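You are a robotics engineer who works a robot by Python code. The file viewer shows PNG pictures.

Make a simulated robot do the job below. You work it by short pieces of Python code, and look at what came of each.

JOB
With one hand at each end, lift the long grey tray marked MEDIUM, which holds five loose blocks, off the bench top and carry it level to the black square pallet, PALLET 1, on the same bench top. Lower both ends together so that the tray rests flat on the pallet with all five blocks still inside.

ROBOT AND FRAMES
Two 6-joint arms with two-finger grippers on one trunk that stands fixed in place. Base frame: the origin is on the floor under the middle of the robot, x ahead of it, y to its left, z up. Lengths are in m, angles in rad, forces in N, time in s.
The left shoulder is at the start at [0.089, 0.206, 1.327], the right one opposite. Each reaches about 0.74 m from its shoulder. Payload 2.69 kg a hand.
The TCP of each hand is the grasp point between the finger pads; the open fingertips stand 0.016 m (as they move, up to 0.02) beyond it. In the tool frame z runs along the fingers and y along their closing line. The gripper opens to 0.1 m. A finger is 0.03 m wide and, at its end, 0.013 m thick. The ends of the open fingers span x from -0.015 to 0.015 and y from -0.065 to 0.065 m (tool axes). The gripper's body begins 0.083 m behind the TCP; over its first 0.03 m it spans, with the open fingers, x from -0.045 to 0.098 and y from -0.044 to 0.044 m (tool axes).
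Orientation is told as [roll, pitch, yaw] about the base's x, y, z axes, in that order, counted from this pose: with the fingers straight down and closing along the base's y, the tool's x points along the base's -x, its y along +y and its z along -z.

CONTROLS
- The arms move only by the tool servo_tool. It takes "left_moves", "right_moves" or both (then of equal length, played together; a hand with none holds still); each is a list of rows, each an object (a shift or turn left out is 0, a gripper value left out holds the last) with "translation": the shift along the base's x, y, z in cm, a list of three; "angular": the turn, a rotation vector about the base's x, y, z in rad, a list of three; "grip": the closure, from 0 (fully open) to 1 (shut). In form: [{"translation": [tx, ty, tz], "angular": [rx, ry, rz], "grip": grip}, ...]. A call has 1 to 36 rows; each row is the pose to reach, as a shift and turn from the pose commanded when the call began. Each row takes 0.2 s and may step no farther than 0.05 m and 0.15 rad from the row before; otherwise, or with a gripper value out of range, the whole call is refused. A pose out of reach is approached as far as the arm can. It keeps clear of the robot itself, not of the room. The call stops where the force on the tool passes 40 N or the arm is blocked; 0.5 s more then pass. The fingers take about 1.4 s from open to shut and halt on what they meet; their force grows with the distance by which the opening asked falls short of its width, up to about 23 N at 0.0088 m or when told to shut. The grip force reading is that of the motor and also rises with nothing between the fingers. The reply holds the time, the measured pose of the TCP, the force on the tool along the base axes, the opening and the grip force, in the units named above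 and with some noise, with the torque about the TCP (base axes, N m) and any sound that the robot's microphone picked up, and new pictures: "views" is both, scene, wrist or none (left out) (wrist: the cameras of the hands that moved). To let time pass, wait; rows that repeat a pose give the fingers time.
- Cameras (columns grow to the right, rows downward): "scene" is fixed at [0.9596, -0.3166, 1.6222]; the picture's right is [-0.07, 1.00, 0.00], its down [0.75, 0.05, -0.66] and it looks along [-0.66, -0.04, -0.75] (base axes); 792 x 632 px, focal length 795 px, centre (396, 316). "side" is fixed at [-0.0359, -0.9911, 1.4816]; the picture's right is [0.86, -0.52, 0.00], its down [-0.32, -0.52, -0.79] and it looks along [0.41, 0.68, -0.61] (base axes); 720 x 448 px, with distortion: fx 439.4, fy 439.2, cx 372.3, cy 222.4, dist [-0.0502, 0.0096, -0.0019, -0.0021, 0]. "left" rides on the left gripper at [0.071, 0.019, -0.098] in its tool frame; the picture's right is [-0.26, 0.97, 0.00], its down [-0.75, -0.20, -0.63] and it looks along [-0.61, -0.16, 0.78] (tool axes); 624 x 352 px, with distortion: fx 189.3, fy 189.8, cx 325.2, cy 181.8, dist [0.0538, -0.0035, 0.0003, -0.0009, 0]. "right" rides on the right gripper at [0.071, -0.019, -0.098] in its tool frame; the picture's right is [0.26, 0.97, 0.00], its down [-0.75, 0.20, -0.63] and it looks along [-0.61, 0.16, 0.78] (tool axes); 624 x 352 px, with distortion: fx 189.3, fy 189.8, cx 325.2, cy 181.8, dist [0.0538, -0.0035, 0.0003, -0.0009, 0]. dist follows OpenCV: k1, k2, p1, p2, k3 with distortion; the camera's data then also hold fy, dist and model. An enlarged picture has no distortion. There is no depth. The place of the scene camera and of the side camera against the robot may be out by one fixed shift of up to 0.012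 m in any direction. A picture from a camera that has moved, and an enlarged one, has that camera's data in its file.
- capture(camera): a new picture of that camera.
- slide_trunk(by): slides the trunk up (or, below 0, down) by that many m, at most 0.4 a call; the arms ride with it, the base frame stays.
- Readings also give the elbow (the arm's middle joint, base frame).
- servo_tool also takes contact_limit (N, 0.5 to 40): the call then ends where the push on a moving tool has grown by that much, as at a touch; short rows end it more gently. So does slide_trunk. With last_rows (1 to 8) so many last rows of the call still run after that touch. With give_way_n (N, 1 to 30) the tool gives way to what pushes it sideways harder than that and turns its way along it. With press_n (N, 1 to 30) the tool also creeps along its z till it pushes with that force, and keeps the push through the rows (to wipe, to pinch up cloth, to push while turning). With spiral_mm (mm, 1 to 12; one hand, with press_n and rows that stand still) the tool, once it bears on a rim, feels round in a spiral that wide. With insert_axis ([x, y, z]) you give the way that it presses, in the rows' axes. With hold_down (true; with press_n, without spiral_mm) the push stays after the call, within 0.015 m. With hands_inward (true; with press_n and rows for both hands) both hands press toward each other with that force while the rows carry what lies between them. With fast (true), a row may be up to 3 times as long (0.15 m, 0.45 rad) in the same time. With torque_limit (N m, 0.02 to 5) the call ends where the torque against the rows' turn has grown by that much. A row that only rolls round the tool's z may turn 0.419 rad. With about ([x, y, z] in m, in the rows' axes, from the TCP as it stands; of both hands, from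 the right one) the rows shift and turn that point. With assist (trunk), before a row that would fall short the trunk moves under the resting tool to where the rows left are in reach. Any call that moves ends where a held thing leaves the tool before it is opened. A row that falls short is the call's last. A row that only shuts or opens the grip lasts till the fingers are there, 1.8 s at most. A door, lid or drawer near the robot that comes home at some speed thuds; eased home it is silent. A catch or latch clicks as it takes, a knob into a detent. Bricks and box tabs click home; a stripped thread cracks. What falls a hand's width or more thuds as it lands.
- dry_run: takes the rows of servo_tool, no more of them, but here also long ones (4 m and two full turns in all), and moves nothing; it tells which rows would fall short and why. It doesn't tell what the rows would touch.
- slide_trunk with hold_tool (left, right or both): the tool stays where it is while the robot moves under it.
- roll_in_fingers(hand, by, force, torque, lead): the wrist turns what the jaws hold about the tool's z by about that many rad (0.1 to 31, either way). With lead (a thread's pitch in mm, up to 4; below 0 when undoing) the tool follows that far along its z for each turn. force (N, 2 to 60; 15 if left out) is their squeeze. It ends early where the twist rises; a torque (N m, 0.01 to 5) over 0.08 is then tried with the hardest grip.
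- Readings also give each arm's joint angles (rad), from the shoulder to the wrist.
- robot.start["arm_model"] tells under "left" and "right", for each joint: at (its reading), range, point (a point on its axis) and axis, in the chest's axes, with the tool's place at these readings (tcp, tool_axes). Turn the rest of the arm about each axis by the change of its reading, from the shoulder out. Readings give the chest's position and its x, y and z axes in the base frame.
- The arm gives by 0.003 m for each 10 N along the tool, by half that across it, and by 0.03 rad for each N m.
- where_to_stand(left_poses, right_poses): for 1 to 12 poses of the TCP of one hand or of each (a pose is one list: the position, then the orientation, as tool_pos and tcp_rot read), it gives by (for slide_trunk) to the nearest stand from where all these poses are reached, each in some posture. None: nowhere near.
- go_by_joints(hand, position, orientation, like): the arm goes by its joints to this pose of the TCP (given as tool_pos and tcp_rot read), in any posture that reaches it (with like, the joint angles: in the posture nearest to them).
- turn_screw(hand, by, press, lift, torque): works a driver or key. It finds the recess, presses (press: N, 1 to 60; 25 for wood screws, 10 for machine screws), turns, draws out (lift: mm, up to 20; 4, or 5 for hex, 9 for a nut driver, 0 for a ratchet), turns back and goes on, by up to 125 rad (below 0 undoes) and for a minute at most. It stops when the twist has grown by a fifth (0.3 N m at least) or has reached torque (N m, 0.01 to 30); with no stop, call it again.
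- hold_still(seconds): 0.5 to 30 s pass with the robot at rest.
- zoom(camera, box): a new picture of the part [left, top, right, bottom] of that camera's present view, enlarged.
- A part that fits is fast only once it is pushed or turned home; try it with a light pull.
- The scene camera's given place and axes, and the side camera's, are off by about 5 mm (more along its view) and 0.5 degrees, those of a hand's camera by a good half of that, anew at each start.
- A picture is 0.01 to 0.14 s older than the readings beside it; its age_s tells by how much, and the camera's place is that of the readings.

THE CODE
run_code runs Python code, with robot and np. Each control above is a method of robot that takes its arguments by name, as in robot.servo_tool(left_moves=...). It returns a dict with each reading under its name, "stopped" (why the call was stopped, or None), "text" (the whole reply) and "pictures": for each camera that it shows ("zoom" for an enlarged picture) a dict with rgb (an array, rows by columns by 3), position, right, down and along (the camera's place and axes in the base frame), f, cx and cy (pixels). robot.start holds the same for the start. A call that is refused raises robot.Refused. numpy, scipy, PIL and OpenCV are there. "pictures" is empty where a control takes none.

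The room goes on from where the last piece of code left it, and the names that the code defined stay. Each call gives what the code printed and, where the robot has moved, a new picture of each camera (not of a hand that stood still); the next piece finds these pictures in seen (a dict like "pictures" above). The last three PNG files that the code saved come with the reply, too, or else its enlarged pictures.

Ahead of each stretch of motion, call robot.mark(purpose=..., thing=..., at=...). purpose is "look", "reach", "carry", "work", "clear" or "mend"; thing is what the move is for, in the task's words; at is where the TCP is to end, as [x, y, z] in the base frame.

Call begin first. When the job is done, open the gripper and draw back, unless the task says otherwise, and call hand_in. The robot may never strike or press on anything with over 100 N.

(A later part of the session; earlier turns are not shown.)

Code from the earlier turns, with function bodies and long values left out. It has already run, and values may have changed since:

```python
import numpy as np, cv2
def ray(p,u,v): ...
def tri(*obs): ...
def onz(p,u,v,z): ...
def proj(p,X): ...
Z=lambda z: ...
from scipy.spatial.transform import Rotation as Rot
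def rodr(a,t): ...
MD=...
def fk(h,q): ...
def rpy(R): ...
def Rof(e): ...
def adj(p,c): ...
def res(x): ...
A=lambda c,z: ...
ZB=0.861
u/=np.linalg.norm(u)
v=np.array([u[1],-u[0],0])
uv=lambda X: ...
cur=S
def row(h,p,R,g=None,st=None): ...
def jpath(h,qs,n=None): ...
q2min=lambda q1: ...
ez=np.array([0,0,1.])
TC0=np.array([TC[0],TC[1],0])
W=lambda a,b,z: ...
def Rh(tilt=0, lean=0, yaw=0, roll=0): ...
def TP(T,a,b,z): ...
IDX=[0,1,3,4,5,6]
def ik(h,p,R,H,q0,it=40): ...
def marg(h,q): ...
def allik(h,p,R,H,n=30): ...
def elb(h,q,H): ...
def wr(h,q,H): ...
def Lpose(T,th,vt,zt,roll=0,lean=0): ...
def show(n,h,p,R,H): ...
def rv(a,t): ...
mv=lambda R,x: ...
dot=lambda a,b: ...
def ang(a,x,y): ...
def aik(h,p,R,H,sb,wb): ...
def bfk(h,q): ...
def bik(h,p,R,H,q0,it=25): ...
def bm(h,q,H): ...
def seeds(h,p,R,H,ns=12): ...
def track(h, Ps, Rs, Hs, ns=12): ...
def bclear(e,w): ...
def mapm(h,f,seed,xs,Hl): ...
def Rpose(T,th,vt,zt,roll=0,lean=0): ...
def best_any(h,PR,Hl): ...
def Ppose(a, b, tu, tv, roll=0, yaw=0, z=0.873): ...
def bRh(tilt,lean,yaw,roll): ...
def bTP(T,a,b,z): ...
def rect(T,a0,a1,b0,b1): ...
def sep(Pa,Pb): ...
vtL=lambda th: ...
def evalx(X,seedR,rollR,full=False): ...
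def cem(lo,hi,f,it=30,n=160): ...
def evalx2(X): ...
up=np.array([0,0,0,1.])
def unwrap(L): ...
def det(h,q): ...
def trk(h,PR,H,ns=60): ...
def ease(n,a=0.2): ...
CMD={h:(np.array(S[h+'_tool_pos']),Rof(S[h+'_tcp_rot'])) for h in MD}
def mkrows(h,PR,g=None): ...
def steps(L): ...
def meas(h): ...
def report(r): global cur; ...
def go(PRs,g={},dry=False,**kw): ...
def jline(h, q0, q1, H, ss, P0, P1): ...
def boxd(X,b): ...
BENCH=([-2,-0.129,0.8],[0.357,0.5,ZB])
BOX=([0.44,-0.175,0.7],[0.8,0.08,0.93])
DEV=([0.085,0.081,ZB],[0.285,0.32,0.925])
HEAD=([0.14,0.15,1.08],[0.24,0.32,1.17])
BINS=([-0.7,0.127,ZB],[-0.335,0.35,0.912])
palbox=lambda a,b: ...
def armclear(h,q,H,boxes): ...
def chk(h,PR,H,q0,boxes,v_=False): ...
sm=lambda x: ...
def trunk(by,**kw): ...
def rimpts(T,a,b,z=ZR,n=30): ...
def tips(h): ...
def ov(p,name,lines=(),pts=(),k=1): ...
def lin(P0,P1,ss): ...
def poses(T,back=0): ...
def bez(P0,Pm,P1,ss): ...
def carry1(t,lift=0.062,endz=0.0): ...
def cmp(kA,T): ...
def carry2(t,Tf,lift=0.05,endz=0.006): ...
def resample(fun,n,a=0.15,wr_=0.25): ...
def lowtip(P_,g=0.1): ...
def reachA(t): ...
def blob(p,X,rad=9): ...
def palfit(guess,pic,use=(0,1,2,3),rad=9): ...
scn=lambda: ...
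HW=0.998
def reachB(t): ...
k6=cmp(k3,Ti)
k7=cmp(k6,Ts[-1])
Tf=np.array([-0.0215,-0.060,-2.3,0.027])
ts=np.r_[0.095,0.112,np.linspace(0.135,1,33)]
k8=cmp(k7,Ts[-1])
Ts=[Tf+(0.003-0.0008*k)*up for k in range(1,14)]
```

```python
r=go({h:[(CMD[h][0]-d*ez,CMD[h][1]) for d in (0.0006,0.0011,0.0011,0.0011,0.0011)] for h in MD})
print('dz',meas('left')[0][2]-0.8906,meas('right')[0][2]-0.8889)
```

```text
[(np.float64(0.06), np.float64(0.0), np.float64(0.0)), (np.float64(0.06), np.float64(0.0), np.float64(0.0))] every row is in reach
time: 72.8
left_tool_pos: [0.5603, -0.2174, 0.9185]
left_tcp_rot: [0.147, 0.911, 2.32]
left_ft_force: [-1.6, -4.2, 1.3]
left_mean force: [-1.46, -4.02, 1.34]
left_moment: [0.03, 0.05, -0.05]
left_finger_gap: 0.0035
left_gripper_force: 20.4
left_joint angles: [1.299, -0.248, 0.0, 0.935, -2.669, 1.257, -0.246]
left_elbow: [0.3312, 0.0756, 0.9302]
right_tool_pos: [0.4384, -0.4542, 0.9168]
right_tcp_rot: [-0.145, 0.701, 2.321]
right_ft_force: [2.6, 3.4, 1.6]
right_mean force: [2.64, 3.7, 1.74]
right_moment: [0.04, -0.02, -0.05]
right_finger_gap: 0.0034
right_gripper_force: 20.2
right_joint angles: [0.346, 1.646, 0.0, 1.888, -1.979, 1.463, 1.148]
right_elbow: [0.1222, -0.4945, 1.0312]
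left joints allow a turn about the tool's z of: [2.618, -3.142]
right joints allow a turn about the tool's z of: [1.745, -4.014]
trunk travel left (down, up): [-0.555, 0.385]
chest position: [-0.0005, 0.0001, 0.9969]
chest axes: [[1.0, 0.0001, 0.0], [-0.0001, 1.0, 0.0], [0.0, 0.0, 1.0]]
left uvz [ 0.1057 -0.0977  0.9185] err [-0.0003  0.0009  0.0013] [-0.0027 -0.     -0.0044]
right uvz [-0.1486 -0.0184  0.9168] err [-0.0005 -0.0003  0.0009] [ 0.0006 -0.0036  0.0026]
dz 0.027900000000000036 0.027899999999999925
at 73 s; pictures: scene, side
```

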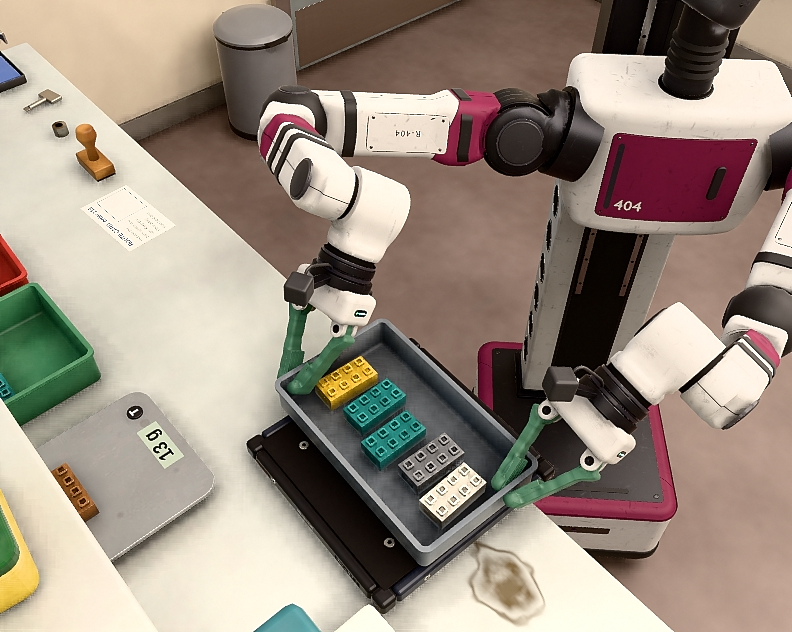

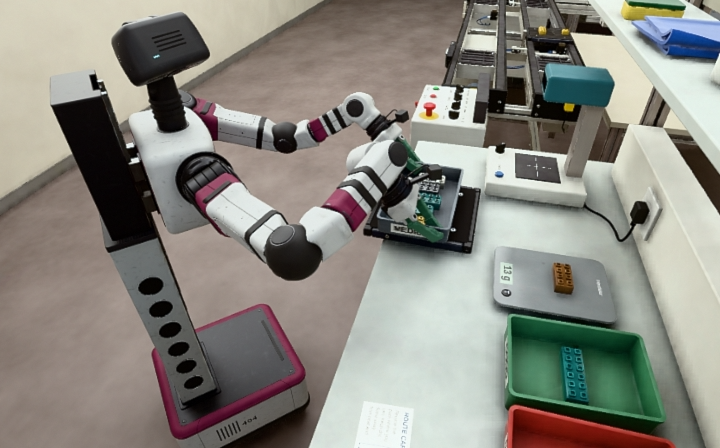

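```python
HB=1.235
robot.mark(purpose='clear',thing='grey tray marked MEDIUM',at=[float(a) for a in CMD['right'][0]+(HB-HW)*ez])
r=go({h:[CMD[h]] for h in MD},{'left':0.78,'right':0.78})
k9=cmp(k8,Tf)
```

```text
[(np.float64(0.0), np.float64(0.0), np.float64(0.0)), (np.float64(0.0), np.float64(0.0), np.float64(0.0))] every row is in reach
time: 74.0
left_tool_pos: [0.5607, -0.2179, 0.9184]
left_tcp_rot: [0.144, 0.908, 2.32]
left_ft_force: [0.3, -0.4, -0.3]
left_mean force: [-0.64, -0.16, -0.21]
left_moment: [-0.01, -0.03, -0.01]
left_finger_gap: 0.0219
left_gripper_force: 0.1
left_joint angles: [1.3, -0.248, 0.0, 0.934, -2.67, 1.255, -0.246]
left_elbow: [0.3324, 0.0747, 0.9302]
right_tool_pos: [0.4381, -0.4543, 0.9168]
right_tcp_rot: [-0.139, 0.701, 2.321]
right_ft_force: [-0.2, -0.4, 0.1]
right_mean force: [0.02, 0.72, 0.24]
right_moment: [-0.01, 0.0, -0.01]
right_finger_gap: 0.0223
right_gripper_force: 0.0
right_joint angles: [0.351, 1.639, 0.0, 1.887, -1.984, 1.471, 1.147]
right_elbow: [0.1243, -0.4971, 1.0305]
left joints allow a turn about the tool's z of: [2.618, -3.142]
right joints allow a turn about the tool's z of: [1.745, -4.014]
trunk travel left (down, up): [-0.555, 0.385]
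chest position: [-0.0004, -0.0001, 0.9969]
chest axes: [[1.0, -0.0001, -0.0001], [0.0001, 1.0, 0.0002], [0.0001, -0.0002, 1.0]]
left uvz [ 0.1056 -0.0971  0.9184] err [0.0001 0.0004 0.0012] [ 0.0007  0.0007 -0.002 ]
right uvz [-0.1488 -0.0186  0.9168] err [-0.0008 -0.0004  0.0009] [-0.0025 -0.0002 -0.0013]
at 74 s; pictures: scene, right, left, side, a.png, c.png
```

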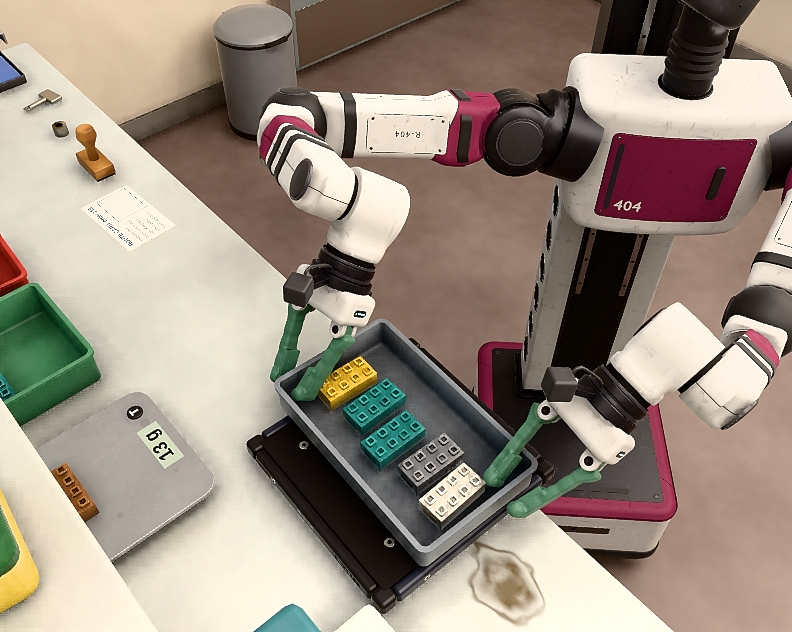

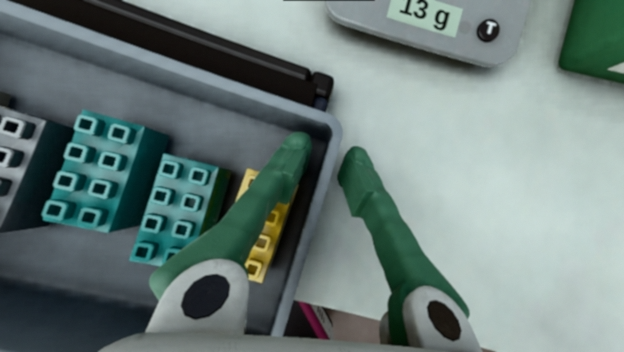

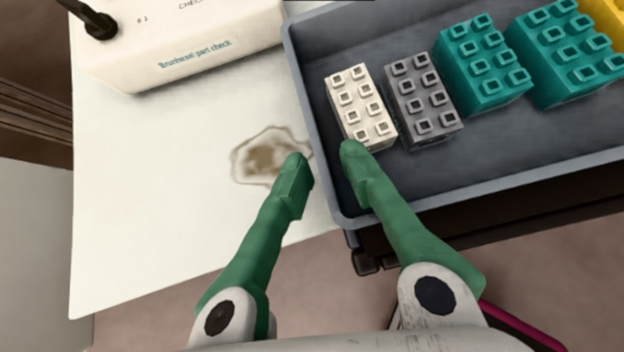

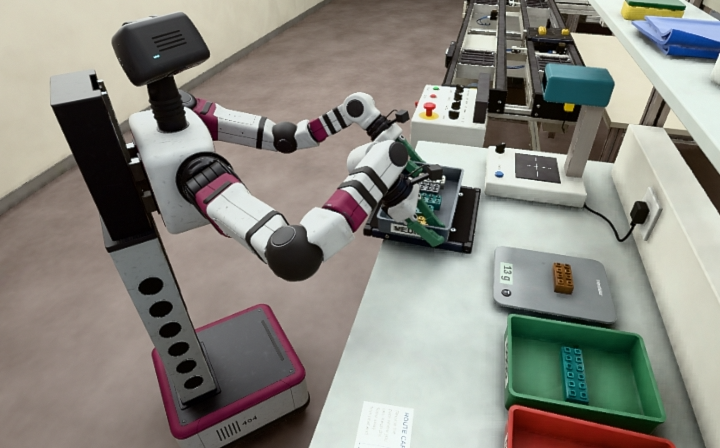

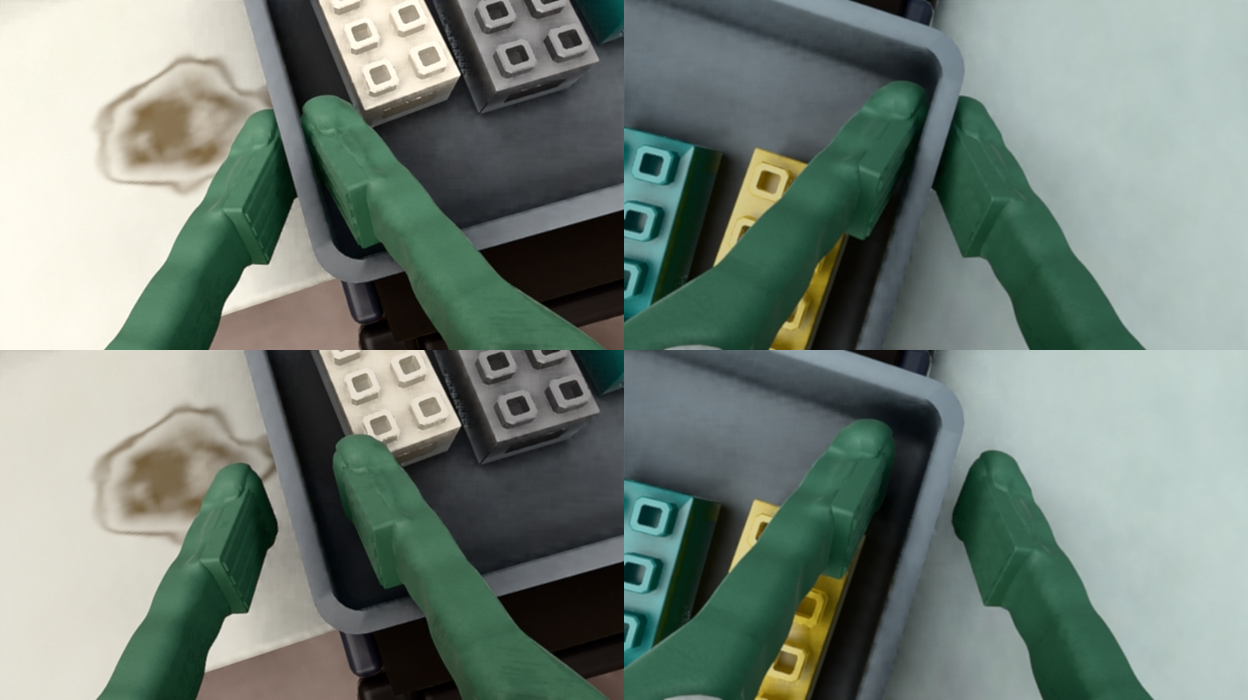

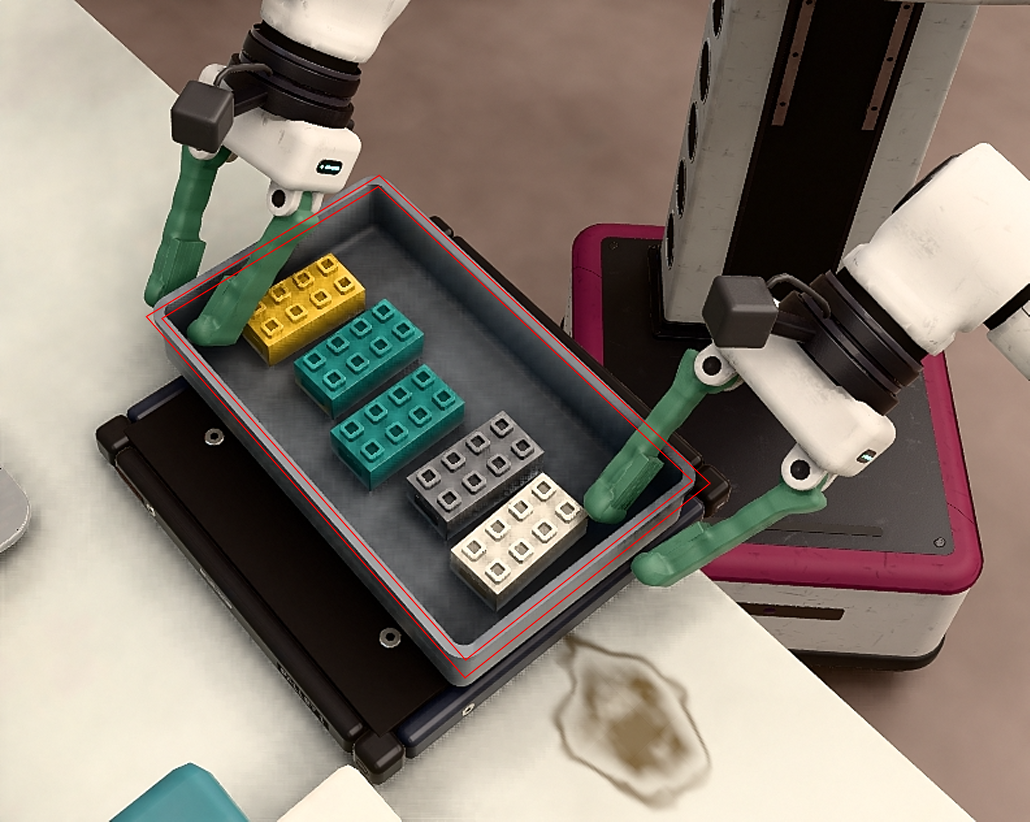

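```python
qn=[0.9,-0.07,0,0.8,-0.45,-1.5,-0.5]
for tu in (-9,-12):
  for tv in (22,26,30):
    for H in (1.21,1.235,1.26):
        print(tu,tv,H,chk('right',[Ppose(0.128,-0.053,tu,tv,180,z=z) for z in(0.99,0.95,0.91)]+[Ppose(0.126-0.36*s,-0.053+0.012*s,tu,tv,180,z=0.877) for s in np.linspace(0,1,12)],H,qn,[BENCH,DEV,HEAD,BINS])[0])
qc=np.array(cur['right_joint angles'])
PU=Ppose(0.128,-0.053,-11,28,180,z=1.0);qu,e=ik('right',*PU,HB,qn);print(qu)
a,b=fk('right',qc)[0],fk('right',qu)[0];d=(b-a)/np.linalg.norm(b-a)
for s in np.linspace(0,1,11):
    q=qc+(qu-qc)*s;p=fk('right',q)[0];print(uv(p+HB*ez),'dev',np.linalg.norm(np.cross(p-a,d)).round(3),det('right',q))
```

```text
-9 22 1.21 right m 0.09 (row 11, c5) clear 0.128 (row 11) dq 0.26
-9 22 1.235 right m 0.18 (row 11, c5) clear 0.137 (row 11) dq 0.30
-9 22 1.26 right m 0.07 (row 3, c7) clear 0.142 (row 11) dq 0.42
-9 26 1.21 right m 0.14 (row 11, c5) clear 0.128 (row 11) dq 0.24
-9 26 1.235 right m 0.21 (row 0, c5) clear 0.135 (row 11) dq 0.27
-9 26 1.26 right m 0.21 (row 3, c7) clear 0.137 (row 14) dq 0.33
-9 30 1.21 right m 0.18 (row 0, c5) clear 0.127 (row 11) dq 0.23
-9 30 1.235 right m 0.25 (row 0, c5) clear 0.131 (row 14) dq 0.25
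-9 30 1.26 right m 0.29 (row 3, c7) clear 0.131 (row 14) dq 0.29
-12 22 1.21 right m 0.07 (row 11, c5) clear 0.126 (row 11) dq 0.31
-12 22 1.235 right m 0.10 (row 3, c7) clear 0.134 (row 11) dq 0.41
-12 22 1.26 right m -2.54 (row 14, c3) clear 0.144 (row 6) dq 0.99
-12 26 1.21 right m 0.13 (row 11, c5) clear 0.126 (row 11) dq 0.27
-12 26 1.235 right m 0.22 (row 11, c5) clear 0.132 (row 11) dq 0.32
-12 26 1.26 right m -0.05 (row 3, c7) clear 0.134 (row 14) dq 0.54
-12 30 1.21 right m 0.19 (row 0, c5) clear 0.125 (row 11) dq 0.25
-12 30 1.235 right m 0.25 (row 0, c5) clear 0.128 (row 14) dq 0.29
-12 30 1.26 right m 0.16 (row 3, c7) clear 0.128 (row 14) dq 0.37
[ 1.0334 -0.022   0.      0.9381 -0.3993 -1.8015 -0.6724]
[-0.1484 -0.0189  1.1552] dev 0.0 [0.0061]
[-0.0502 -0.0254  1.176 ] dev 0.064 [0.0078]
[ 0.0205 -0.0308  1.2358] dev 0.15 [0.0085]
[ 0.0504 -0.0208  1.3099] dev 0.23 [0.0074]
[0.0437 0.0115 1.367 ] dev 0.28 [0.0039]
[0.0196 0.0606 1.3817] dev 0.291 [-0.002]
[0.0025 0.1096 1.3445] dev 0.273 [-0.0096]
[0.0097 0.1352 1.2643] dev 0.236 [-0.0173]
[0.0432 0.1178 1.164 ] dev 0.184 [-0.0231]
[0.0899 0.0505 1.0711] dev 0.106 [-0.0254]
[ 0.1296 -0.0575  1.0082] dev 0.0 [-0.0235]
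at 74 s; pictures: none, as the robot has not moved
```

```python
HB=1.23;TU,TV=-11,27
PS=Ppose(0.127,-0.0535,TU,TV,180,z=0.8778);qs_,e=ik('right',*PS,HB,qn)
PU=Ppose(0.132,-0.0535,TU,TV,180,z=0.965);qu,e=ik('right',*PU,HB,qn)
def full(X): 
    q=np.zeros((len(X),7));q[:,IDX]=X;return q
def cost(X,show=False):
    qa,qb=full(X[:,:6]),full(X[:,6:]);n=len(X)
    Pp=np.stack([bfk('right',qa+(qb-qa)*s)[0] for s in np.linspace(0,1,9)],1)+HB*ez
    p0=fk('right',qc)[0]+HB*ez
    Ln=np.linalg.norm(np.diff(Pp,axis=1),axis=2).sum(1)+np.linalg.norm(Pp[:,0]-p0,axis=1)+np.linalg.norm(Pp[:,-1]-PU[0],axis=1)
    Jn=np.linalg.norm(qa-qc,axis=1)+np.linalg.norm(qb-qa,axis=1)+np.linalg.norm(qu-qb,axis=1)
    pen=np.maximum(0.006-det('right',qa),0)*200+np.maximum(det('right',qb)+0.01,0)*200+np.maximum(0.15-bm('right',qa,HB).min(1),0)*5+np.maximum(0.2-bm('right',qb,HB).min(1),0)*5+np.maximum(1.06-Pp[...,2].min(1),0)*10+np.maximum(dot(Pp-TC0,v).max(1)-0.0,0)*10
    if show:print(np.array([uv(p) for p in Pp[0]]),Ln,Jn,pen,det('right',qa),det('right',qb))
    return -(Ln+0.12*Jn+pen)
lo=[-0.3,0,1.0,-2.6,0.1,-0.8,-0.3,-0.1,0.8,-1.8,-1.8,-1.6];hi=[1.2,1.8,2.35,-0.8,1.6,1.4,1.2,1.2,2.3,0.3,-0.2,0.8]
res_=[cem(lo,hi,cost,it=60,n=300) for k in range(3)];print([round(a,3) for a,b in res_])
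s,x=max(res_,key=lambda a:a[0]);qa,qb=full(x[None,:6])[0],full(x[None,6:])[0];print(qa,qb);cost(x[None],True)
FP=lambda h,q,H:(fk(h,q)[0]+H*ez,Rot.from_matrix(fk(h,q)[1]).as_matrix())
print(chk('right',lin(FP('right',qc,HB),FP('right',qa,HB),np.linspace(0,1,15)),HB,qc,[BENCH,HEAD]))
print(chk('right',lin(FP('right',qb,HB),PU,np.linspace(0,1,15)),HB,qb,[BENCH,HEAD]))
```

```text
[np.float64(-0.947), np.float64(-0.947), np.float64(-0.947)]
[ 0.1252  0.8472  0.      1.5714 -1.522   0.2973  0.546 ] [ 0.2142  0.1946  0.      1.496  -1.5622 -0.4288  0.1668]
[[ 0.0115 -0.0076  1.0752]
 [ 0.019  -0.0045  1.0778]
 [ 0.0251 -0.0021  1.0793]
 [ 0.0298 -0.0005  1.0797]
 [ 0.0335 -0.      1.0786]
 [ 0.0364 -0.0007  1.0761]
 [ 0.0388 -0.0029  1.0721]
 [ 0.0409 -0.0067  1.0667]
 [ 0.0431 -0.0124  1.06  ]] [0.3595] [4.8961] [0.] [0.006] [-0.01]
('right m 0.14 (row 13, c7) clear 0.141 (row 14) dq 0.30', array([ 0.1252,  0.8472,  0.    ,  1.5714, -1.522 ,  0.2973,  0.546 ]))
('right m 0.21 (row 7, c2) clear 0.067 (row 0) dq 0.34', array([ 1.021 , -0.0315,  0.    ,  0.8447, -0.3869, -1.716 , -0.626 ]))
at 74 s; pictures: none, as the robot has not moved
```

```python
r=trunk(HB-cur['chest position'][2])
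HB=cur['chest position'][2];qc=np.array(cur['right_joint angles'])
LOAD=([-0.155,-0.18,ZB],[0.11,0.075,0.93])
Pa,Pb=FP('right',qa,HB),FP('right',qb,HB)
Pa=(Pa[0]+0.035*ez,Pa[1]);Pb=(Pb[0]+0.04*ez,Pb[1])
qa2,_=ik('right',*Pa,HB,qa);qb2,_=ik('right',*Pb,HB,qb);print(qa2,qb2,det('right',qa2),det('right',qb2))
print([round(armclear('right',qa2+(qb2-qa2)*s,HB,[BENCH,LOAD]),3) for s in np.linspace(0,1,5)],[uv(fk('right',qa2+(qb2-qa2)*s)[0]+HB*ez) for s in np.linspace(0,1,5)])
ql=np.array(cur['left_joint angles']);ql2=ql.copy();ql2[1]=0.45;ql2[0]-=0.1;ql2[3]+=0.15
PL=FP('left',ql2,HB);print(uv(PL[0]))
ss=ease(16,0.3)
PRs={'left':jline('left',ql,ql2,HB,ss,CMD['left'],PL),'right':lin(CMD['right'],Pa,ss)}
print(chk('right',PRs['right'],HB,qc,[BENCH,HEAD,LOAD]),chk('right',lin(Pb,PU,ss),HB,qb2,[BENCH,HEAD,LOAD]))
print(np.array([uv(p) for p,R in PRs['left']])[::3])
go(PRs,dry=True)
```

```text
time: 77.3
left_tool_pos: [0.5609, -0.2199, 1.1509]
left_tcp_rot: [0.144, 0.908, 2.32]
left_ft_force: [1.0, -0.5, 0.3]
left_moment: [0.0, 0.01, 0.01]
left_finger_gap: 0.0219
left_gripper_force: 0.1
left_joint angles: [1.297, -0.251, 0.0, 0.939, -2.674, 1.257, -0.244]
left_elbow: [0.3322, 0.0749, 1.1623]
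right_tool_pos: [0.4374, -0.453, 1.1487]
right_tcp_rot: [-0.139, 0.701, 2.323]
right_ft_force: [-0.5, -0.4, 0.6]
right_moment: [0.0, 0.01, -0.01]
right_finger_gap: 0.0223
right_gripper_force: 0.0
right_joint angles: [0.346, 1.644, 0.0, 1.89, -1.983, 1.466, 1.15]
right_elbow: [0.1229, -0.4953, 1.2674]
trunk travel left (down, up): [-0.788, 0.152]
chest position: [0.0006, -0.0008, 1.2305]
chest axes: [[1.0, 0.0, -0.0005], [0.0, 1.0, 0.0004], [0.0005, -0.0004, 1.0]]
left uvz [ 0.1043 -0.0955  1.1509] err [ 0.0003 -0.0016  0.0001] [ 0.0007  0.0007 -0.002 ]
right uvz [-0.1484 -0.02    1.1487] err [-0.0015  0.0009 -0.0008] [-0.0025 -0.0002  0.0007]
[ 0.1565  0.9734  0.      1.6354 -1.6785  0.3138  0.843 ] [ 0.2578  0.1592  0.      1.6248 -1.2425 -0.4639 -0.2259] [0.005] [-0.0083]
[np.float64(0.128), np.float64(0.083), np.float64(0.043), np.float64(0.026), np.float64(0.028)] [array([ 0.0115, -0.0076,  1.1107]), array([ 0.0317, -0.0132,  1.1316]), array([ 0.0378, -0.0117,  1.1408]), array([ 0.0385, -0.0087,  1.1308]), array([ 0.0431, -0.0124,  1.1005])]
[ 0.4915 -0.2543  1.2067]
('right m 0.13 (row 15, c7) clear 0.128 (row 15) dq 0.14', array([ 0.1565,  0.9734,  0.    ,  1.6354, -1.6785,  0.3138,  0.843 ])) ('right m 0.22 (row 0, c7) clear 0.030 (row 0) dq 0.15', array([ 1.0204, -0.0317,  0.    ,  0.8437, -0.3871, -1.7145, -0.6254]))
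[[ 0.1094 -0.0971  1.151 ]
 [ 0.1703 -0.1037  1.1543]
 [ 0.2805 -0.1311  1.1642]
 [ 0.384  -0.1776  1.1798]
 [ 0.4656 -0.2325  1.1988]
 [ 0.4915 -0.2543  1.2067]]
[(np.float64(3.89), np.float64(0.063), np.float64(0.063)), (np.float64(1.47), np.float64(0.111), np.float64(0.111))] every row is in reach
at 77 s; pictures: scene, right, left, side
```

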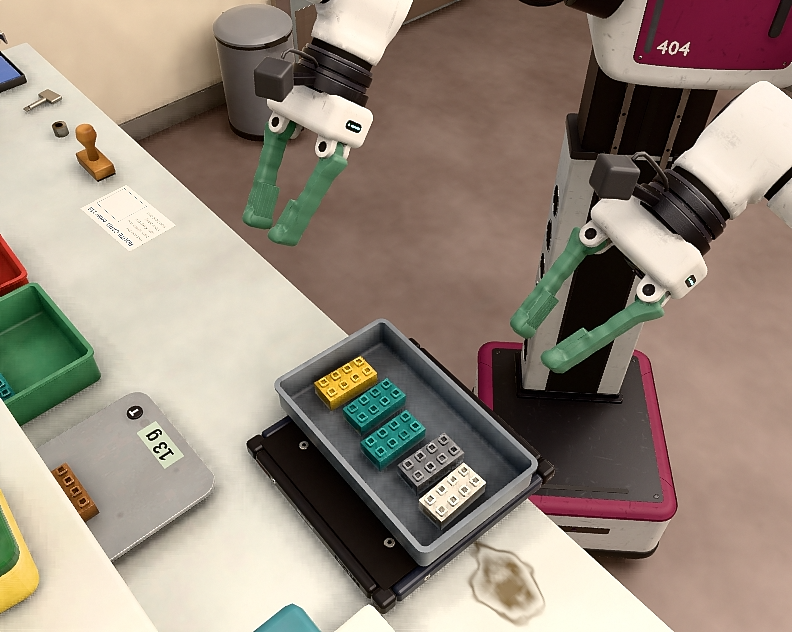

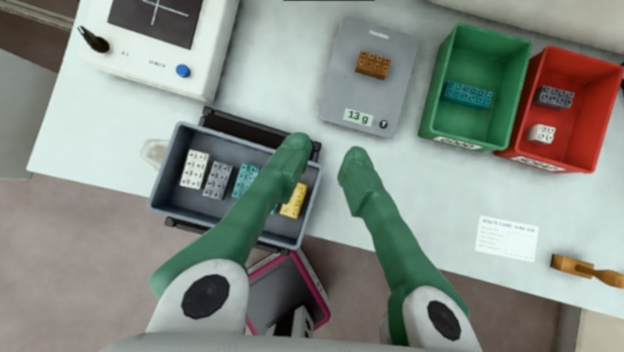

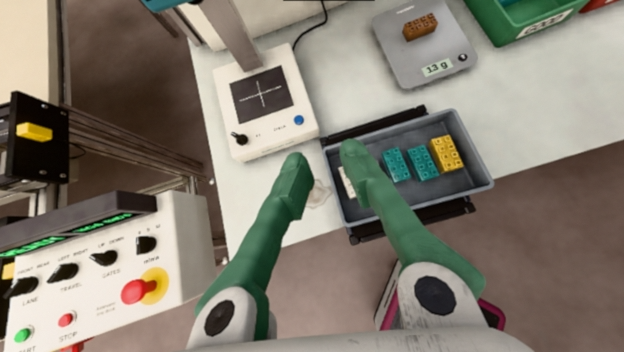

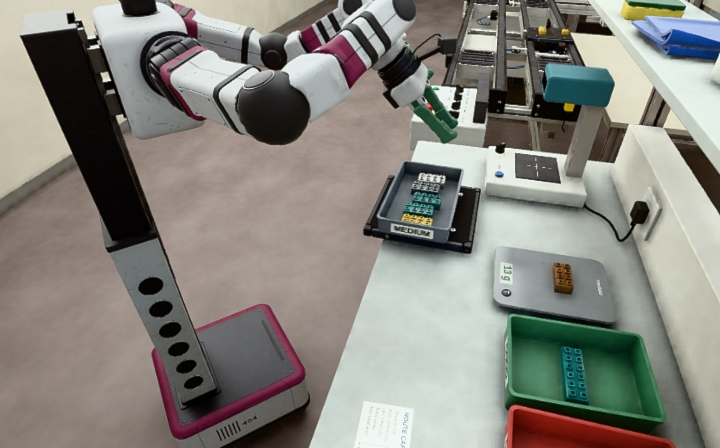

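```python
def bclr(q):
    pp,RR,pts,axs=bfk('right',q);wc=pts[:,3]+axs[:,3]*dot(pts[:,4]-pts[:,3],axs[:,3])[:,None]
    X=np.stack([pts[:,2],(pts[:,2]+wc)/2,wc,pts[:,4],pp-0.1*RR[...,2],pp-0.11*RR[...,2]+0.06*RR[...,0],pp],1)+HB*ez
    Y=np.stack([dot(X-TC0,u),dot(X-TC0,v),X[...,2]],-1)
    return np.linalg.norm(np.maximum(np.maximum(np.array(LOAD[0])-Y,Y-np.array(LOAD[1])),0),axis=2).min(1)-0.055
def cost2(X):
    qa,qb=full(X[:,:6]),full(X[:,6:])
    c=np.min([bclr(qa+(qb-qa)*s) for s in np.linspace(0,1,5)],0)
    return cost(X)-10*np.maximum(0.085-c,0)
s,x=max([cem(lo,hi,cost2,it=60,n=300) for k in range(2)],key=lambda a:a[0]);qa,qb=full(x[None,:6])[0],full(x[None,6:])[0];print(s,qa,qb);cost(x[None],True)
Pa,Pb=FP('right',qa,HB),FP('right',qb,HB)
ql2=ql.copy();ql2[[0,1,3]]=[0.8,0.3,1.55];PL=FP('left',ql2,HB)
ss=ease(16,0.3)
PRs={'left':jline('left',ql,ql2,HB,ss,CMD['left'],PL),'right':lin(CMD['right'],Pa,ss)}
print(chk('right',PRs['right'],HB,qc,[BENCH,HEAD,LOAD]),chk('right',lin(Pb,PU,ss),HB,qb,[BENCH,HEAD,LOAD]))
print(np.array([uv(p) for p,R in PRs['left']])[::3],elb('left',ql2,HB),wr('left',ql2,HB),'R',wr('right',qs_,HB),wr('right',qb,HB))
go(PRs,dry=True)
```

```text
-1.201485420052443 [ 0.747   0.3729  0.      1.1317 -1.291   0.2611  0.3195] [ 0.7349  0.0215  0.      1.2524 -1.1281 -0.4605 -0.01  ]
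[[ 0.2061 -0.0009  1.2133]
 [ 0.2082 -0.0005  1.2157]
 [ 0.2094 -0.0002  1.2165]
 [ 0.2097 -0.      1.2156]
 [ 0.2095 -0.0002  1.2128]
 [ 0.2087 -0.001   1.2082]
 [ 0.2076 -0.0025  1.2018]
 [ 0.2064 -0.0049  1.1937]
 [ 0.2051 -0.0085  1.184 ]] [0.6278] [4.781] [0.] [0.0083] [-0.01]
('right m 0.15 (row 13, c7) clear 0.088 (row 13) dq 0.28', array([ 0.747 ,  0.3729,  0.    ,  1.1317, -1.291 ,  0.2611,  0.3195])) ('right m 0.23 (row 0, c7) clear 0.102 (row 0) dq 0.15', array([ 1.0204, -0.0317,  0.    ,  0.8437, -0.3871, -1.7145, -0.6254]))
[[ 0.1088 -0.0973  1.1507]
 [ 0.1607 -0.1076  1.1476]
 [ 0.2507 -0.1414  1.1364]
 [ 0.328  -0.1917  1.1212]
 [ 0.3811 -0.2449  1.1077]
 [ 0.3961 -0.2647  1.1034]] [ 0.2726 -0.6147  1.0634] [ 0.3219 -0.4264  1.2051] R [ 0.1635 -0.1509  1.0659] [ 0.0983 -0.179   1.1447]
[(np.float64(3.31), np.float64(0.054), np.float64(0.054)), (np.float64(3.21), np.float64(0.159), np.float64(0.159))] every row is in reach
at 77 s; pictures: scene, side
```

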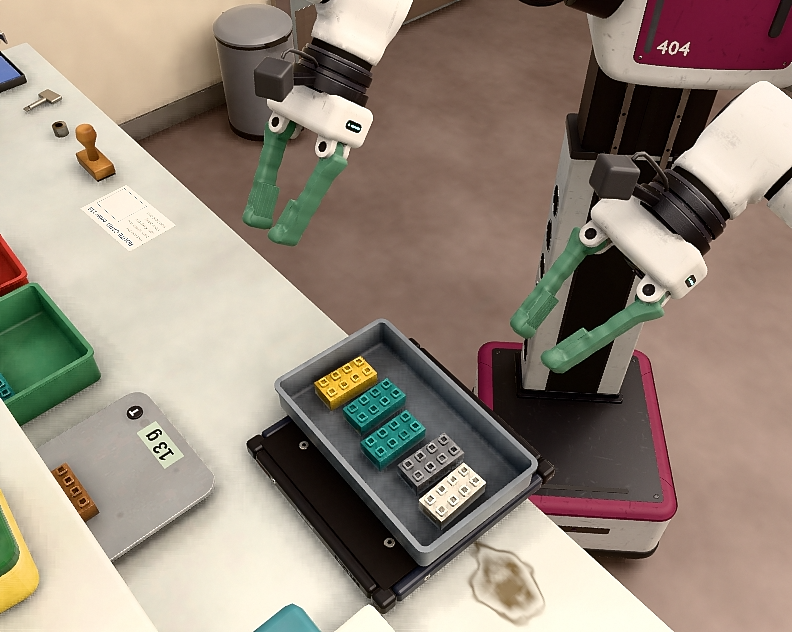

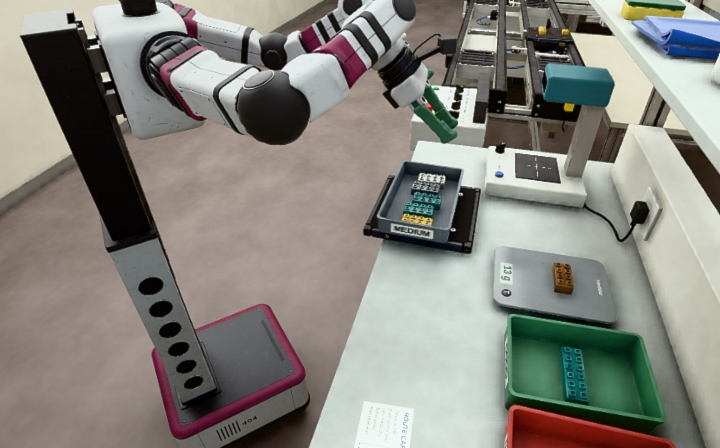

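```python
def cost2(X):
    qa,qb=full(X[:,:6]),full(X[:,6:])
    c=np.min([bclr(qa+(qb-qa)*s) for s in np.linspace(0,1,5)],0)
    return cost(X)-10*np.maximum(0.068-c,0)
s,x=max([cem(lo,hi,cost2,it=60,n=300) for k in range(5)],key=lambda a:a[0]);qa,qb=full(x[None,:6])[0],full(x[None,6:])[0];print(s,qa,qb);cost(x[None],True)
Pa,Pb=FP('right',qa,HB),FP('right',qb,HB)
ss=ease(19,0.25)
PRs={'left':jline('left',ql,ql2,HB,ss,CMD['left'],PL),'right':lin(CMD['right'],Pa,ss)}
print(chk('right',PRs['right'],HB,qc,[BENCH,HEAD,LOAD]),chk('right',lin(Pb,PU,ss),HB,qb,[BENCH,HEAD,LOAD]))
def body(h,q):
    pp,RR,pts,axs=bfk(h,q[None]);wc=pts[0,3]+axs[0,3]*dot(pts[0,4]-pts[0,3],axs[0,3]);K=[pts[0,1],pts[0,2],wc,pts[0,4],pp[0]]
    return np.vstack([a+(b-a)*np.linspace(0,1,8)[:,None] for a,b in zip(K,K[1:])])
q=qc;D=[]
for s_,P_ in zip(list(ss)+[1]*19,PRs['right']+lin(Pb,PU,ss)):
    q=ik('right',*P_,HB,qb if len(D)==19 else q)[0];D.append(np.linalg.norm(body('left',ql+(ql2-ql)*s_)[:,None]-body('right',q),axis=2).min())
print(np.round(D,2));go(PRs,dry=True)
```

```text
-1.0878194582167118 [ 0.2699  0.9488  0.      1.6162 -1.0791  0.2583  0.4956] [ 0.4627  0.1067  0.      1.7878 -0.9296 -0.6877 -0.0035]
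[[ 0.0216 -0.0059  1.2104]
 [ 0.0286 -0.0045  1.2215]
 [ 0.033  -0.0028  1.2298]
 [ 0.0355 -0.0011  1.2343]
 [ 0.0373 -0.      1.2348]
 [ 0.0394 -0.      1.231 ]
 [ 0.0426 -0.0018  1.2231]
 [ 0.0478 -0.0062  1.2116]
 [ 0.0555 -0.0139  1.1971]] [0.4972] [4.9217] [0.] [0.006] [-0.01]
('right m -1.01 (row 6, c7) clear 0.150 (row 18) dq 1.45', array([ 0.2377,  0.9045,  0.    ,  2.0116,  0.7153, -0.3334, -1.3047])) ('right m 0.28 (row 15, c5) clear 0.094 (row 0) dq 0.13', array([ 1.0204, -0.0317,  0.    ,  0.8437, -0.3871, -1.7145, -0.6254]))
[0.27 0.27 0.28 0.29 0.31 0.32 0.33 0.35 0.37 0.38 0.4  0.41 0.42 0.42
 0.42 0.42 0.42 0.42 0.42 0.36 0.36 0.35 0.34 0.33 0.32 0.31 0.31 0.3
 0.28 0.27 0.26 0.25 0.24 0.23 0.22 0.22 0.21 0.21]
[(np.float64(2.62), np.float64(0.043), np.float64(0.043)), (np.float64(1.27), np.float64(0.112), np.float64(0.112))] right hand would fall short: row 8 (row 8: the arm can't take that pose from this posture; short by 0.01 m and 0.105 rad; another posture of the arm reaches the last pose; with assist the robot looks for a place from which the rows are in reach)
at 77 s; pictures: scene, side
```

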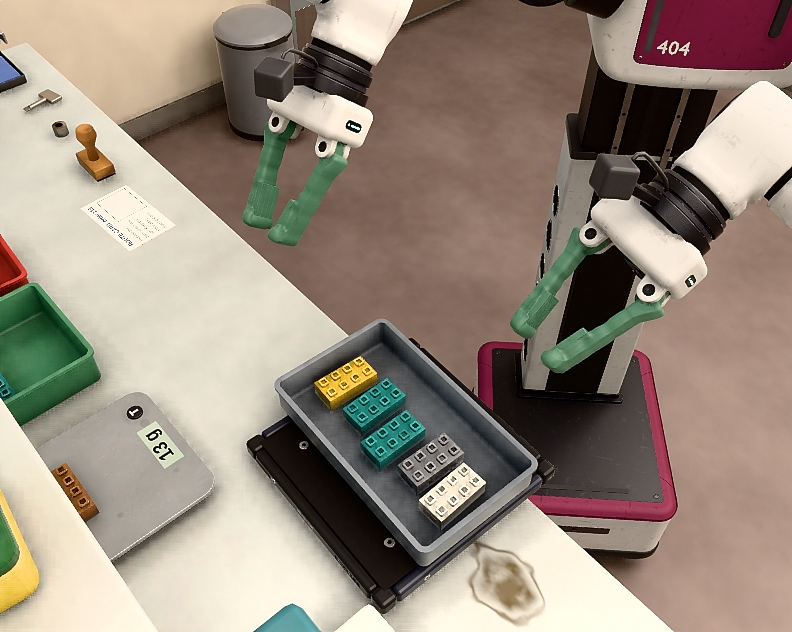

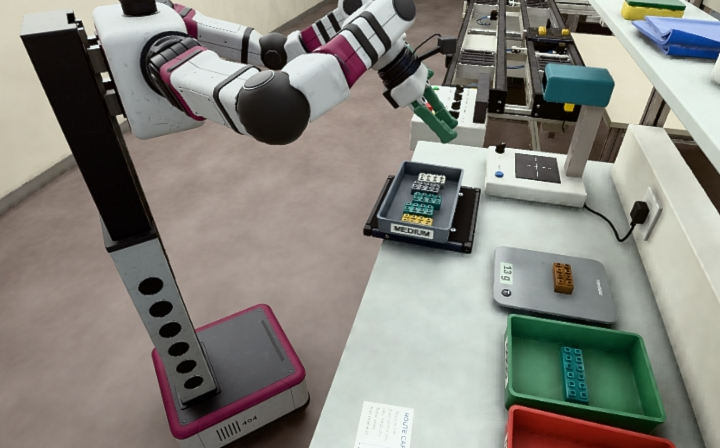

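```python
ss=ease(17,0.25)
PRs={'left':jline('left',ql,ql2,HB,ss,CMD['left'],PL),'right':jline('right',qc,qa,HB,ss,CMD['right'],Pa)}
print(np.array([uv(p) for p,R in PRs['right']])[::2]);print(chk('right',PRs['right'],HB,qc,[BENCH,HEAD,LOAD]));go(PRs,dry=True)
for n,(x0,x1) in {'a-u':(qa,qu),'b-u':(qb,qu)}.items():
    Q=np.array([x0+(x1-x0)*s for s in np.linspace(0,1,7)]);print(n,np.array([uv(p+HB*ez) for p in bfk('right',Q)[0]]),bclr(Q))
```

```text
[[-0.1446 -0.0193  1.148 ]
 [-0.1173 -0.0276  1.138 ]
 [-0.0677 -0.0451  1.1308]
 [-0.0217 -0.0608  1.1396]
 [ 0.0113 -0.0668  1.1606]
 [ 0.0291 -0.0591  1.1857]
 [ 0.0315 -0.0371  1.2052]
 [ 0.025  -0.0144  1.2107]
 [ 0.0216 -0.0059  1.2104]]
('right m 0.21 (row 16, c7) clear 0.144 (row 16) dq 0.10', array([ 0.2699,  0.9488,  0.    ,  1.6162, -1.0791,  0.2583,  0.4956]))
[(np.float64(2.94), np.float64(0.048), np.float64(0.048)), (np.float64(2.83), np.float64(0.148), np.float64(0.148))] every row is in reach
a-u [[ 0.0216 -0.0059  1.2104]
 [ 0.0041  0.0673  1.2324]
 [-0.0096  0.1217  1.2058]
 [ 0.0005  0.1421  1.1426]
 [ 0.038   0.1174  1.0674]
 [ 0.0894  0.0469  1.0055]
 [ 0.1336 -0.0578  0.9738]] [ 0.1432  0.1072  0.0878  0.0733  0.0886  0.0205 -0.0052]
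b-u [[ 0.0555 -0.0139  1.1971]
 [ 0.0791  0.0134  1.1499]
 [ 0.1008  0.0253  1.1022]
 [ 0.1186  0.0221  1.0575]
 [ 0.1307  0.0054  1.0193]
 [ 0.1358 -0.0223  0.9907]
 [ 0.1336 -0.0578  0.9738]] [ 0.0902  0.091   0.0954  0.0728  0.0367  0.0109 -0.0052]
at 77 s; pictures: scene, side
```

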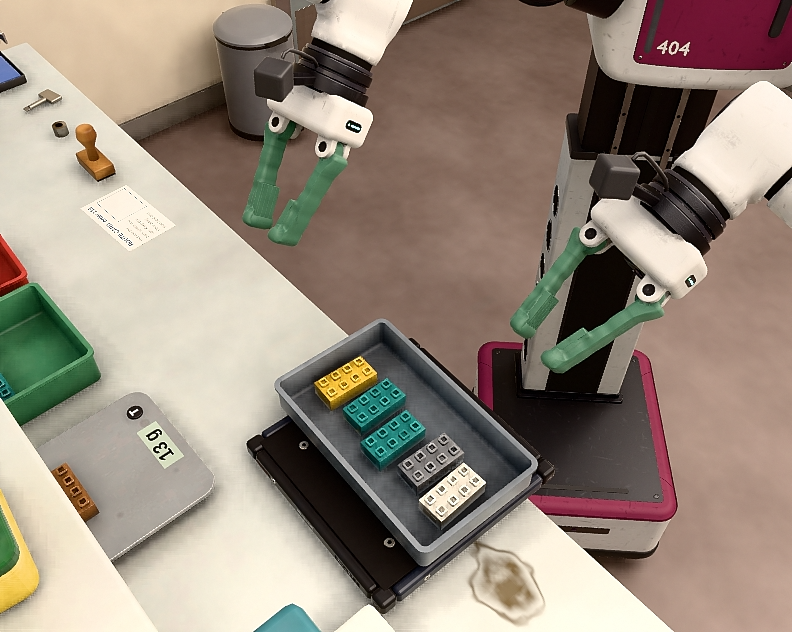

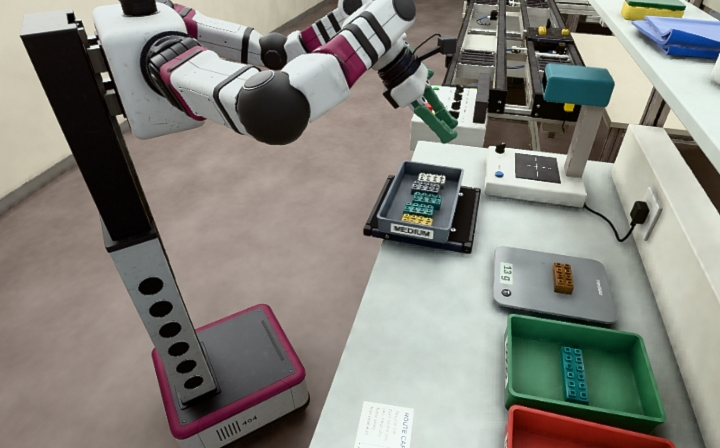

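```python
robot.mark(purpose='reach',thing='PALLET 1',at=[float(a) for a in PS[0]])
ss=ease(18,0.25)
PRs={'left':jline('left',ql,ql2,HB,ss,CMD['left'],PL),'right':jline('right',qc,qa,HB,ss,CMD['right'],Pa)}
r=go(PRs,{'left':list(np.clip(0.78*(1-ss),0,1)),'right':list(np.clip(0.78+0.22*ss,0,1))})
qnow=np.array(cur['right_joint angles'])
if r and not r['stopped'] and np.abs(qnow-qa).max()<0.2:
    try:
        r=robot.go_by_joints(hand='right',position=[float(a) for a in Pb[0]],orientation=[float(a) for a in rpy(Pb[1])],like=[float(a) for a in qb])
        CMD['right']=Pb;report(r)
    except robot.Refused as e:print('refused',e)
```

```text
[(np.float64(2.78), np.float64(0.045), np.float64(0.045)), (np.float64(2.72), np.float64(0.14), np.float64(0.14))] every row is in reach
time: 81.3
left_tool_pos: [0.6466, 0.1069, 1.1041]
left_tcp_rot: [-0.324, 1.016, 2.416]
left_ft_force: [-0.3, -0.1, 0.7]
left_moment: [0.0, 0.02, -0.03]
left_finger_gap: 0.0979
left_gripper_force: 0.0
left_joint angles: [0.806, 0.305, 0.0, 1.539, -2.665, 1.258, -0.248]
left_elbow: [0.3098, 0.2637, 1.0663]
right_tool_pos: [0.5659, -0.341, 1.2123]
right_tcp_rot: [-1.733, 0.031, 1.916]
right_ft_force: [-0.1, -0.4, 0.2]
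right_moment: [-0.02, 0.01, 0.02]
right_finger_gap: 0.0
right_gripper_force: 22.2
right_joint angles: [0.267, 0.953, 0.0, 1.625, -1.084, 0.251, 0.508]
right_elbow: [0.162, -0.4414, 1.079]
left joints allow a turn about the tool's z of: [2.618, -3.142]
right joints allow a turn about the tool's z of: [2.443, -3.491]
trunk travel left (down, up): [-0.788, 0.152]
chest position: [0.0002, -0.0004, 1.2305]
chest axes: [[1.0, 0.0, -0.0001], [0.0, 1.0, 0.0001], [0.0001, -0.0001, 1.0]]
left uvz [ 0.3973 -0.2637  1.1041] err [0.0015 0.0002 0.0007] [ 0.0011  0.0032 -0.0023]
right uvz [ 0.0216 -0.007   1.2123] err [-0.0008  0.0008  0.0019] [ 0.0033 -0.0029 -0.0015]
time: 85.9
left_tool_pos: [0.6465, 0.1065, 1.1042]
left_tcp_rot: [-0.324, 1.016, 2.416]
left_ft_force: [-0.5, -0.6, -0.5]
left_moment: [-0.02, -0.02, 0.01]
left_finger_gap: 0.0979
left_gripper_force: 0.0
left_joint angles: [0.808, 0.304, 0.0, 1.541, -2.665, 1.258, -0.248]
left_elbow: [0.3113, 0.2653, 1.0658]
right_tool_pos: [0.585, -0.3118, 1.1983]
right_tcp_rot: [-1.895, -0.732, 1.356]
right_ft_force: [-0.2, 0.1, -0.5]
right_moment: [0.0, -0.04, -0.01]
right_finger_gap: 0.0
right_gripper_force: 22.3
right_joint angles: [0.45, 0.483, 0.0, 2.115, 2.649, 1.018, 3.011]
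right_elbow: [0.2262, -0.3316, 1.0161]
trunk travel left (down, up): [-0.788, 0.152]
chest position: [0.0002, -0.0004, 1.2305]
chest axes: [[1.0, 0.0, -0.0001], [0.0, 1.0, 0.0001], [0.0001, -0.0001, 1.0]]
left uvz [ 0.397  -0.2635  1.1042] err [ 0.0014 -0.0002  0.0008] [ 0.0011  0.0032 -0.0023]
right uvz [ 0.0558 -0.0139  1.1983] err [0.0002 0.0002 0.0012] [ 0.0003  0.0007 -0.0023]
at 86 s; pictures: scene, right, left, side
```

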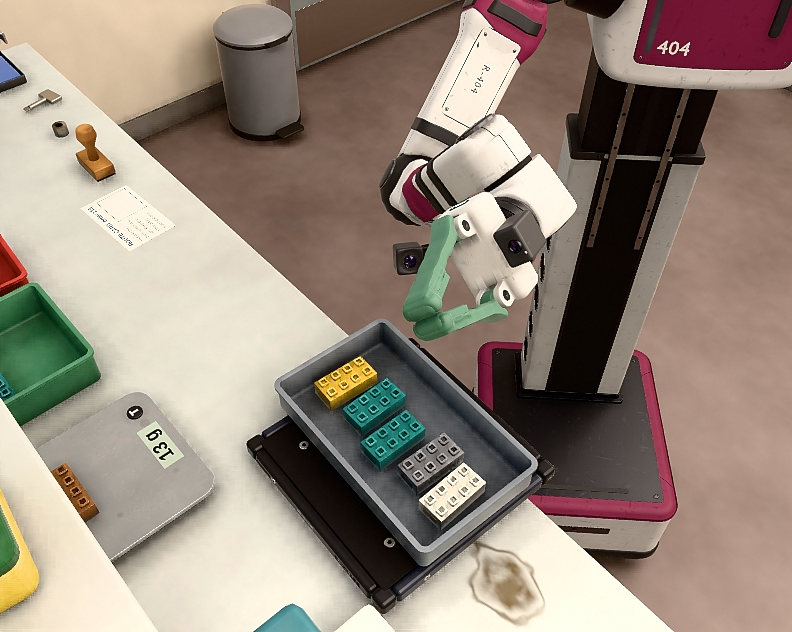

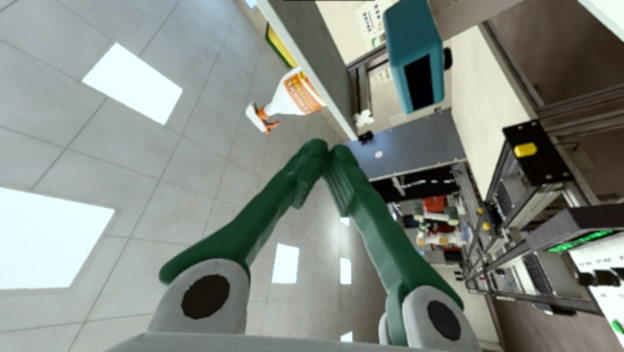

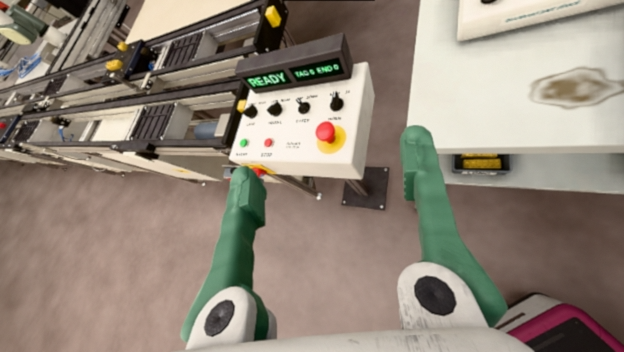

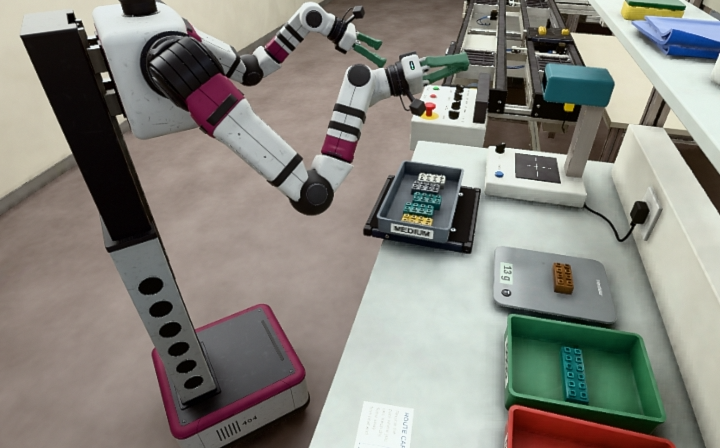

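```python
qn2=np.array(cur['right_joint angles'])
q,ix=seeds('right',Pb[0][None],Pb[1][None],np.array([HB]),300);print(q.round(2))
for a,tv in ((0.06,15),(0.127,27),(-0.06,27)):
    P_=Ppose(a,-0.05,-11,tv,180,z=0.878);print(a,robot.where_to_stand(right_poses=[[*map(float,P_[0]),*map(float,rpy(P_[1]))]])['text'],seeds('right',P_[0][None],P_[1][None],np.array([HB]),200)[0].round(2))
xs=[0.127,0.08,0.04,0,-0.05,-0.1,-0.15,-0.2,-0.235]
for tu,tv in ((-11,35),(-11,45),(-11,55),(-20,30),(-20,40),(-20,50),(-30,25),(-30,35),(-40,15),(-40,0)):
    print(tu,tv,end=' ');q=np.array([1.0,0.1,0,1.0,2.5,1.5,2.5]);o=[]
    for a in xs:
        q2,e=ik('right',*Ppose(a,-0.05,tu,tv,180,z=0.878),HB,q);m=bm('right',q2[None],HB)[0];m[6]=9
        o.append('%4d/%d'%(100*m.min(),m.argmin()) if e<2e-4 else '     .')
        if e<2e-4:q=q2
    print(' '.join(o),q.round(2))
```

```text
[[ 0.46  0.11  0.    1.79 -0.93 -0.69 -0.  ]]
0.06 by: 0.0 [[ 0.83  0.08  0.    0.92 -0.17 -1.71 -0.68]]
0.127 by: -0.1 [[ 0.98 -0.04  0.    0.56 -0.41 -1.41 -0.5 ]]
-0.06 by: 0.0 [[ 0.39  0.16  0.    1.58 -0.31 -1.76 -0.86]]
-11 35   13/4    9/4    4/4   -3/4  -16/4  -31/4  -47/4  -62/4  -71/4 [-0.13  1.06  0.    1.9   3.58  1.44  2.57]
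-11 45   34/4   29/4   23/4   15/4    3/4  -11/4  -26/4  -39/4  -47/4 [-0.21  0.99  0.    2.    3.34  1.38  2.63]
-11 55   37/1   41/1   43/4   35/4   23/4   10/4   -2/4  -14/4  -20/4 [-0.29  0.89  0.    2.06  3.07  1.29  2.66]
-20 30      .   13/4   10/4    4/4   -6/4  -20/4  -36/4  -52/4  -63/4 [-0.01  0.97  0.    1.84  3.5   1.67  2.4 ]
-20 40   28/7   31/4   28/4   22/4   11/4   -2/4  -18/4  -34/4  -45/4 [-0.11  0.92  0.    1.96  3.31  1.58  2.44]
-20 50   38/1   41/1   46/4   39/4   28/4   14/4    0/4  -14/4  -22/4 [-0.2   0.85  0.    2.04  3.09  1.47  2.47]
-30 25      .      .   16/4   10/5    4/5   -2/4  -17/4  -34/4  -46/4 [0.11 0.85 0.   1.77 3.33 1.88 2.22]
-30 35      .   31/7   24/5   19/5   14/5   11/4   -3/4  -20/4  -32/4 [0.   0.82 0.   1.9  3.19 1.78 2.24]
-40 15      .      .      .   10/7    0/5   -7/5  -10/5  -16/4  -28/4 [0.26 0.74 0.   1.57 3.14 2.07 2.04]
-40 0      .      .      .      .      .   -9/4  -17/4  -28/4  -37/4 [0.43 0.76 0.   1.24 3.23 2.12 2.02]
at 86 s; pictures: scene, side
```

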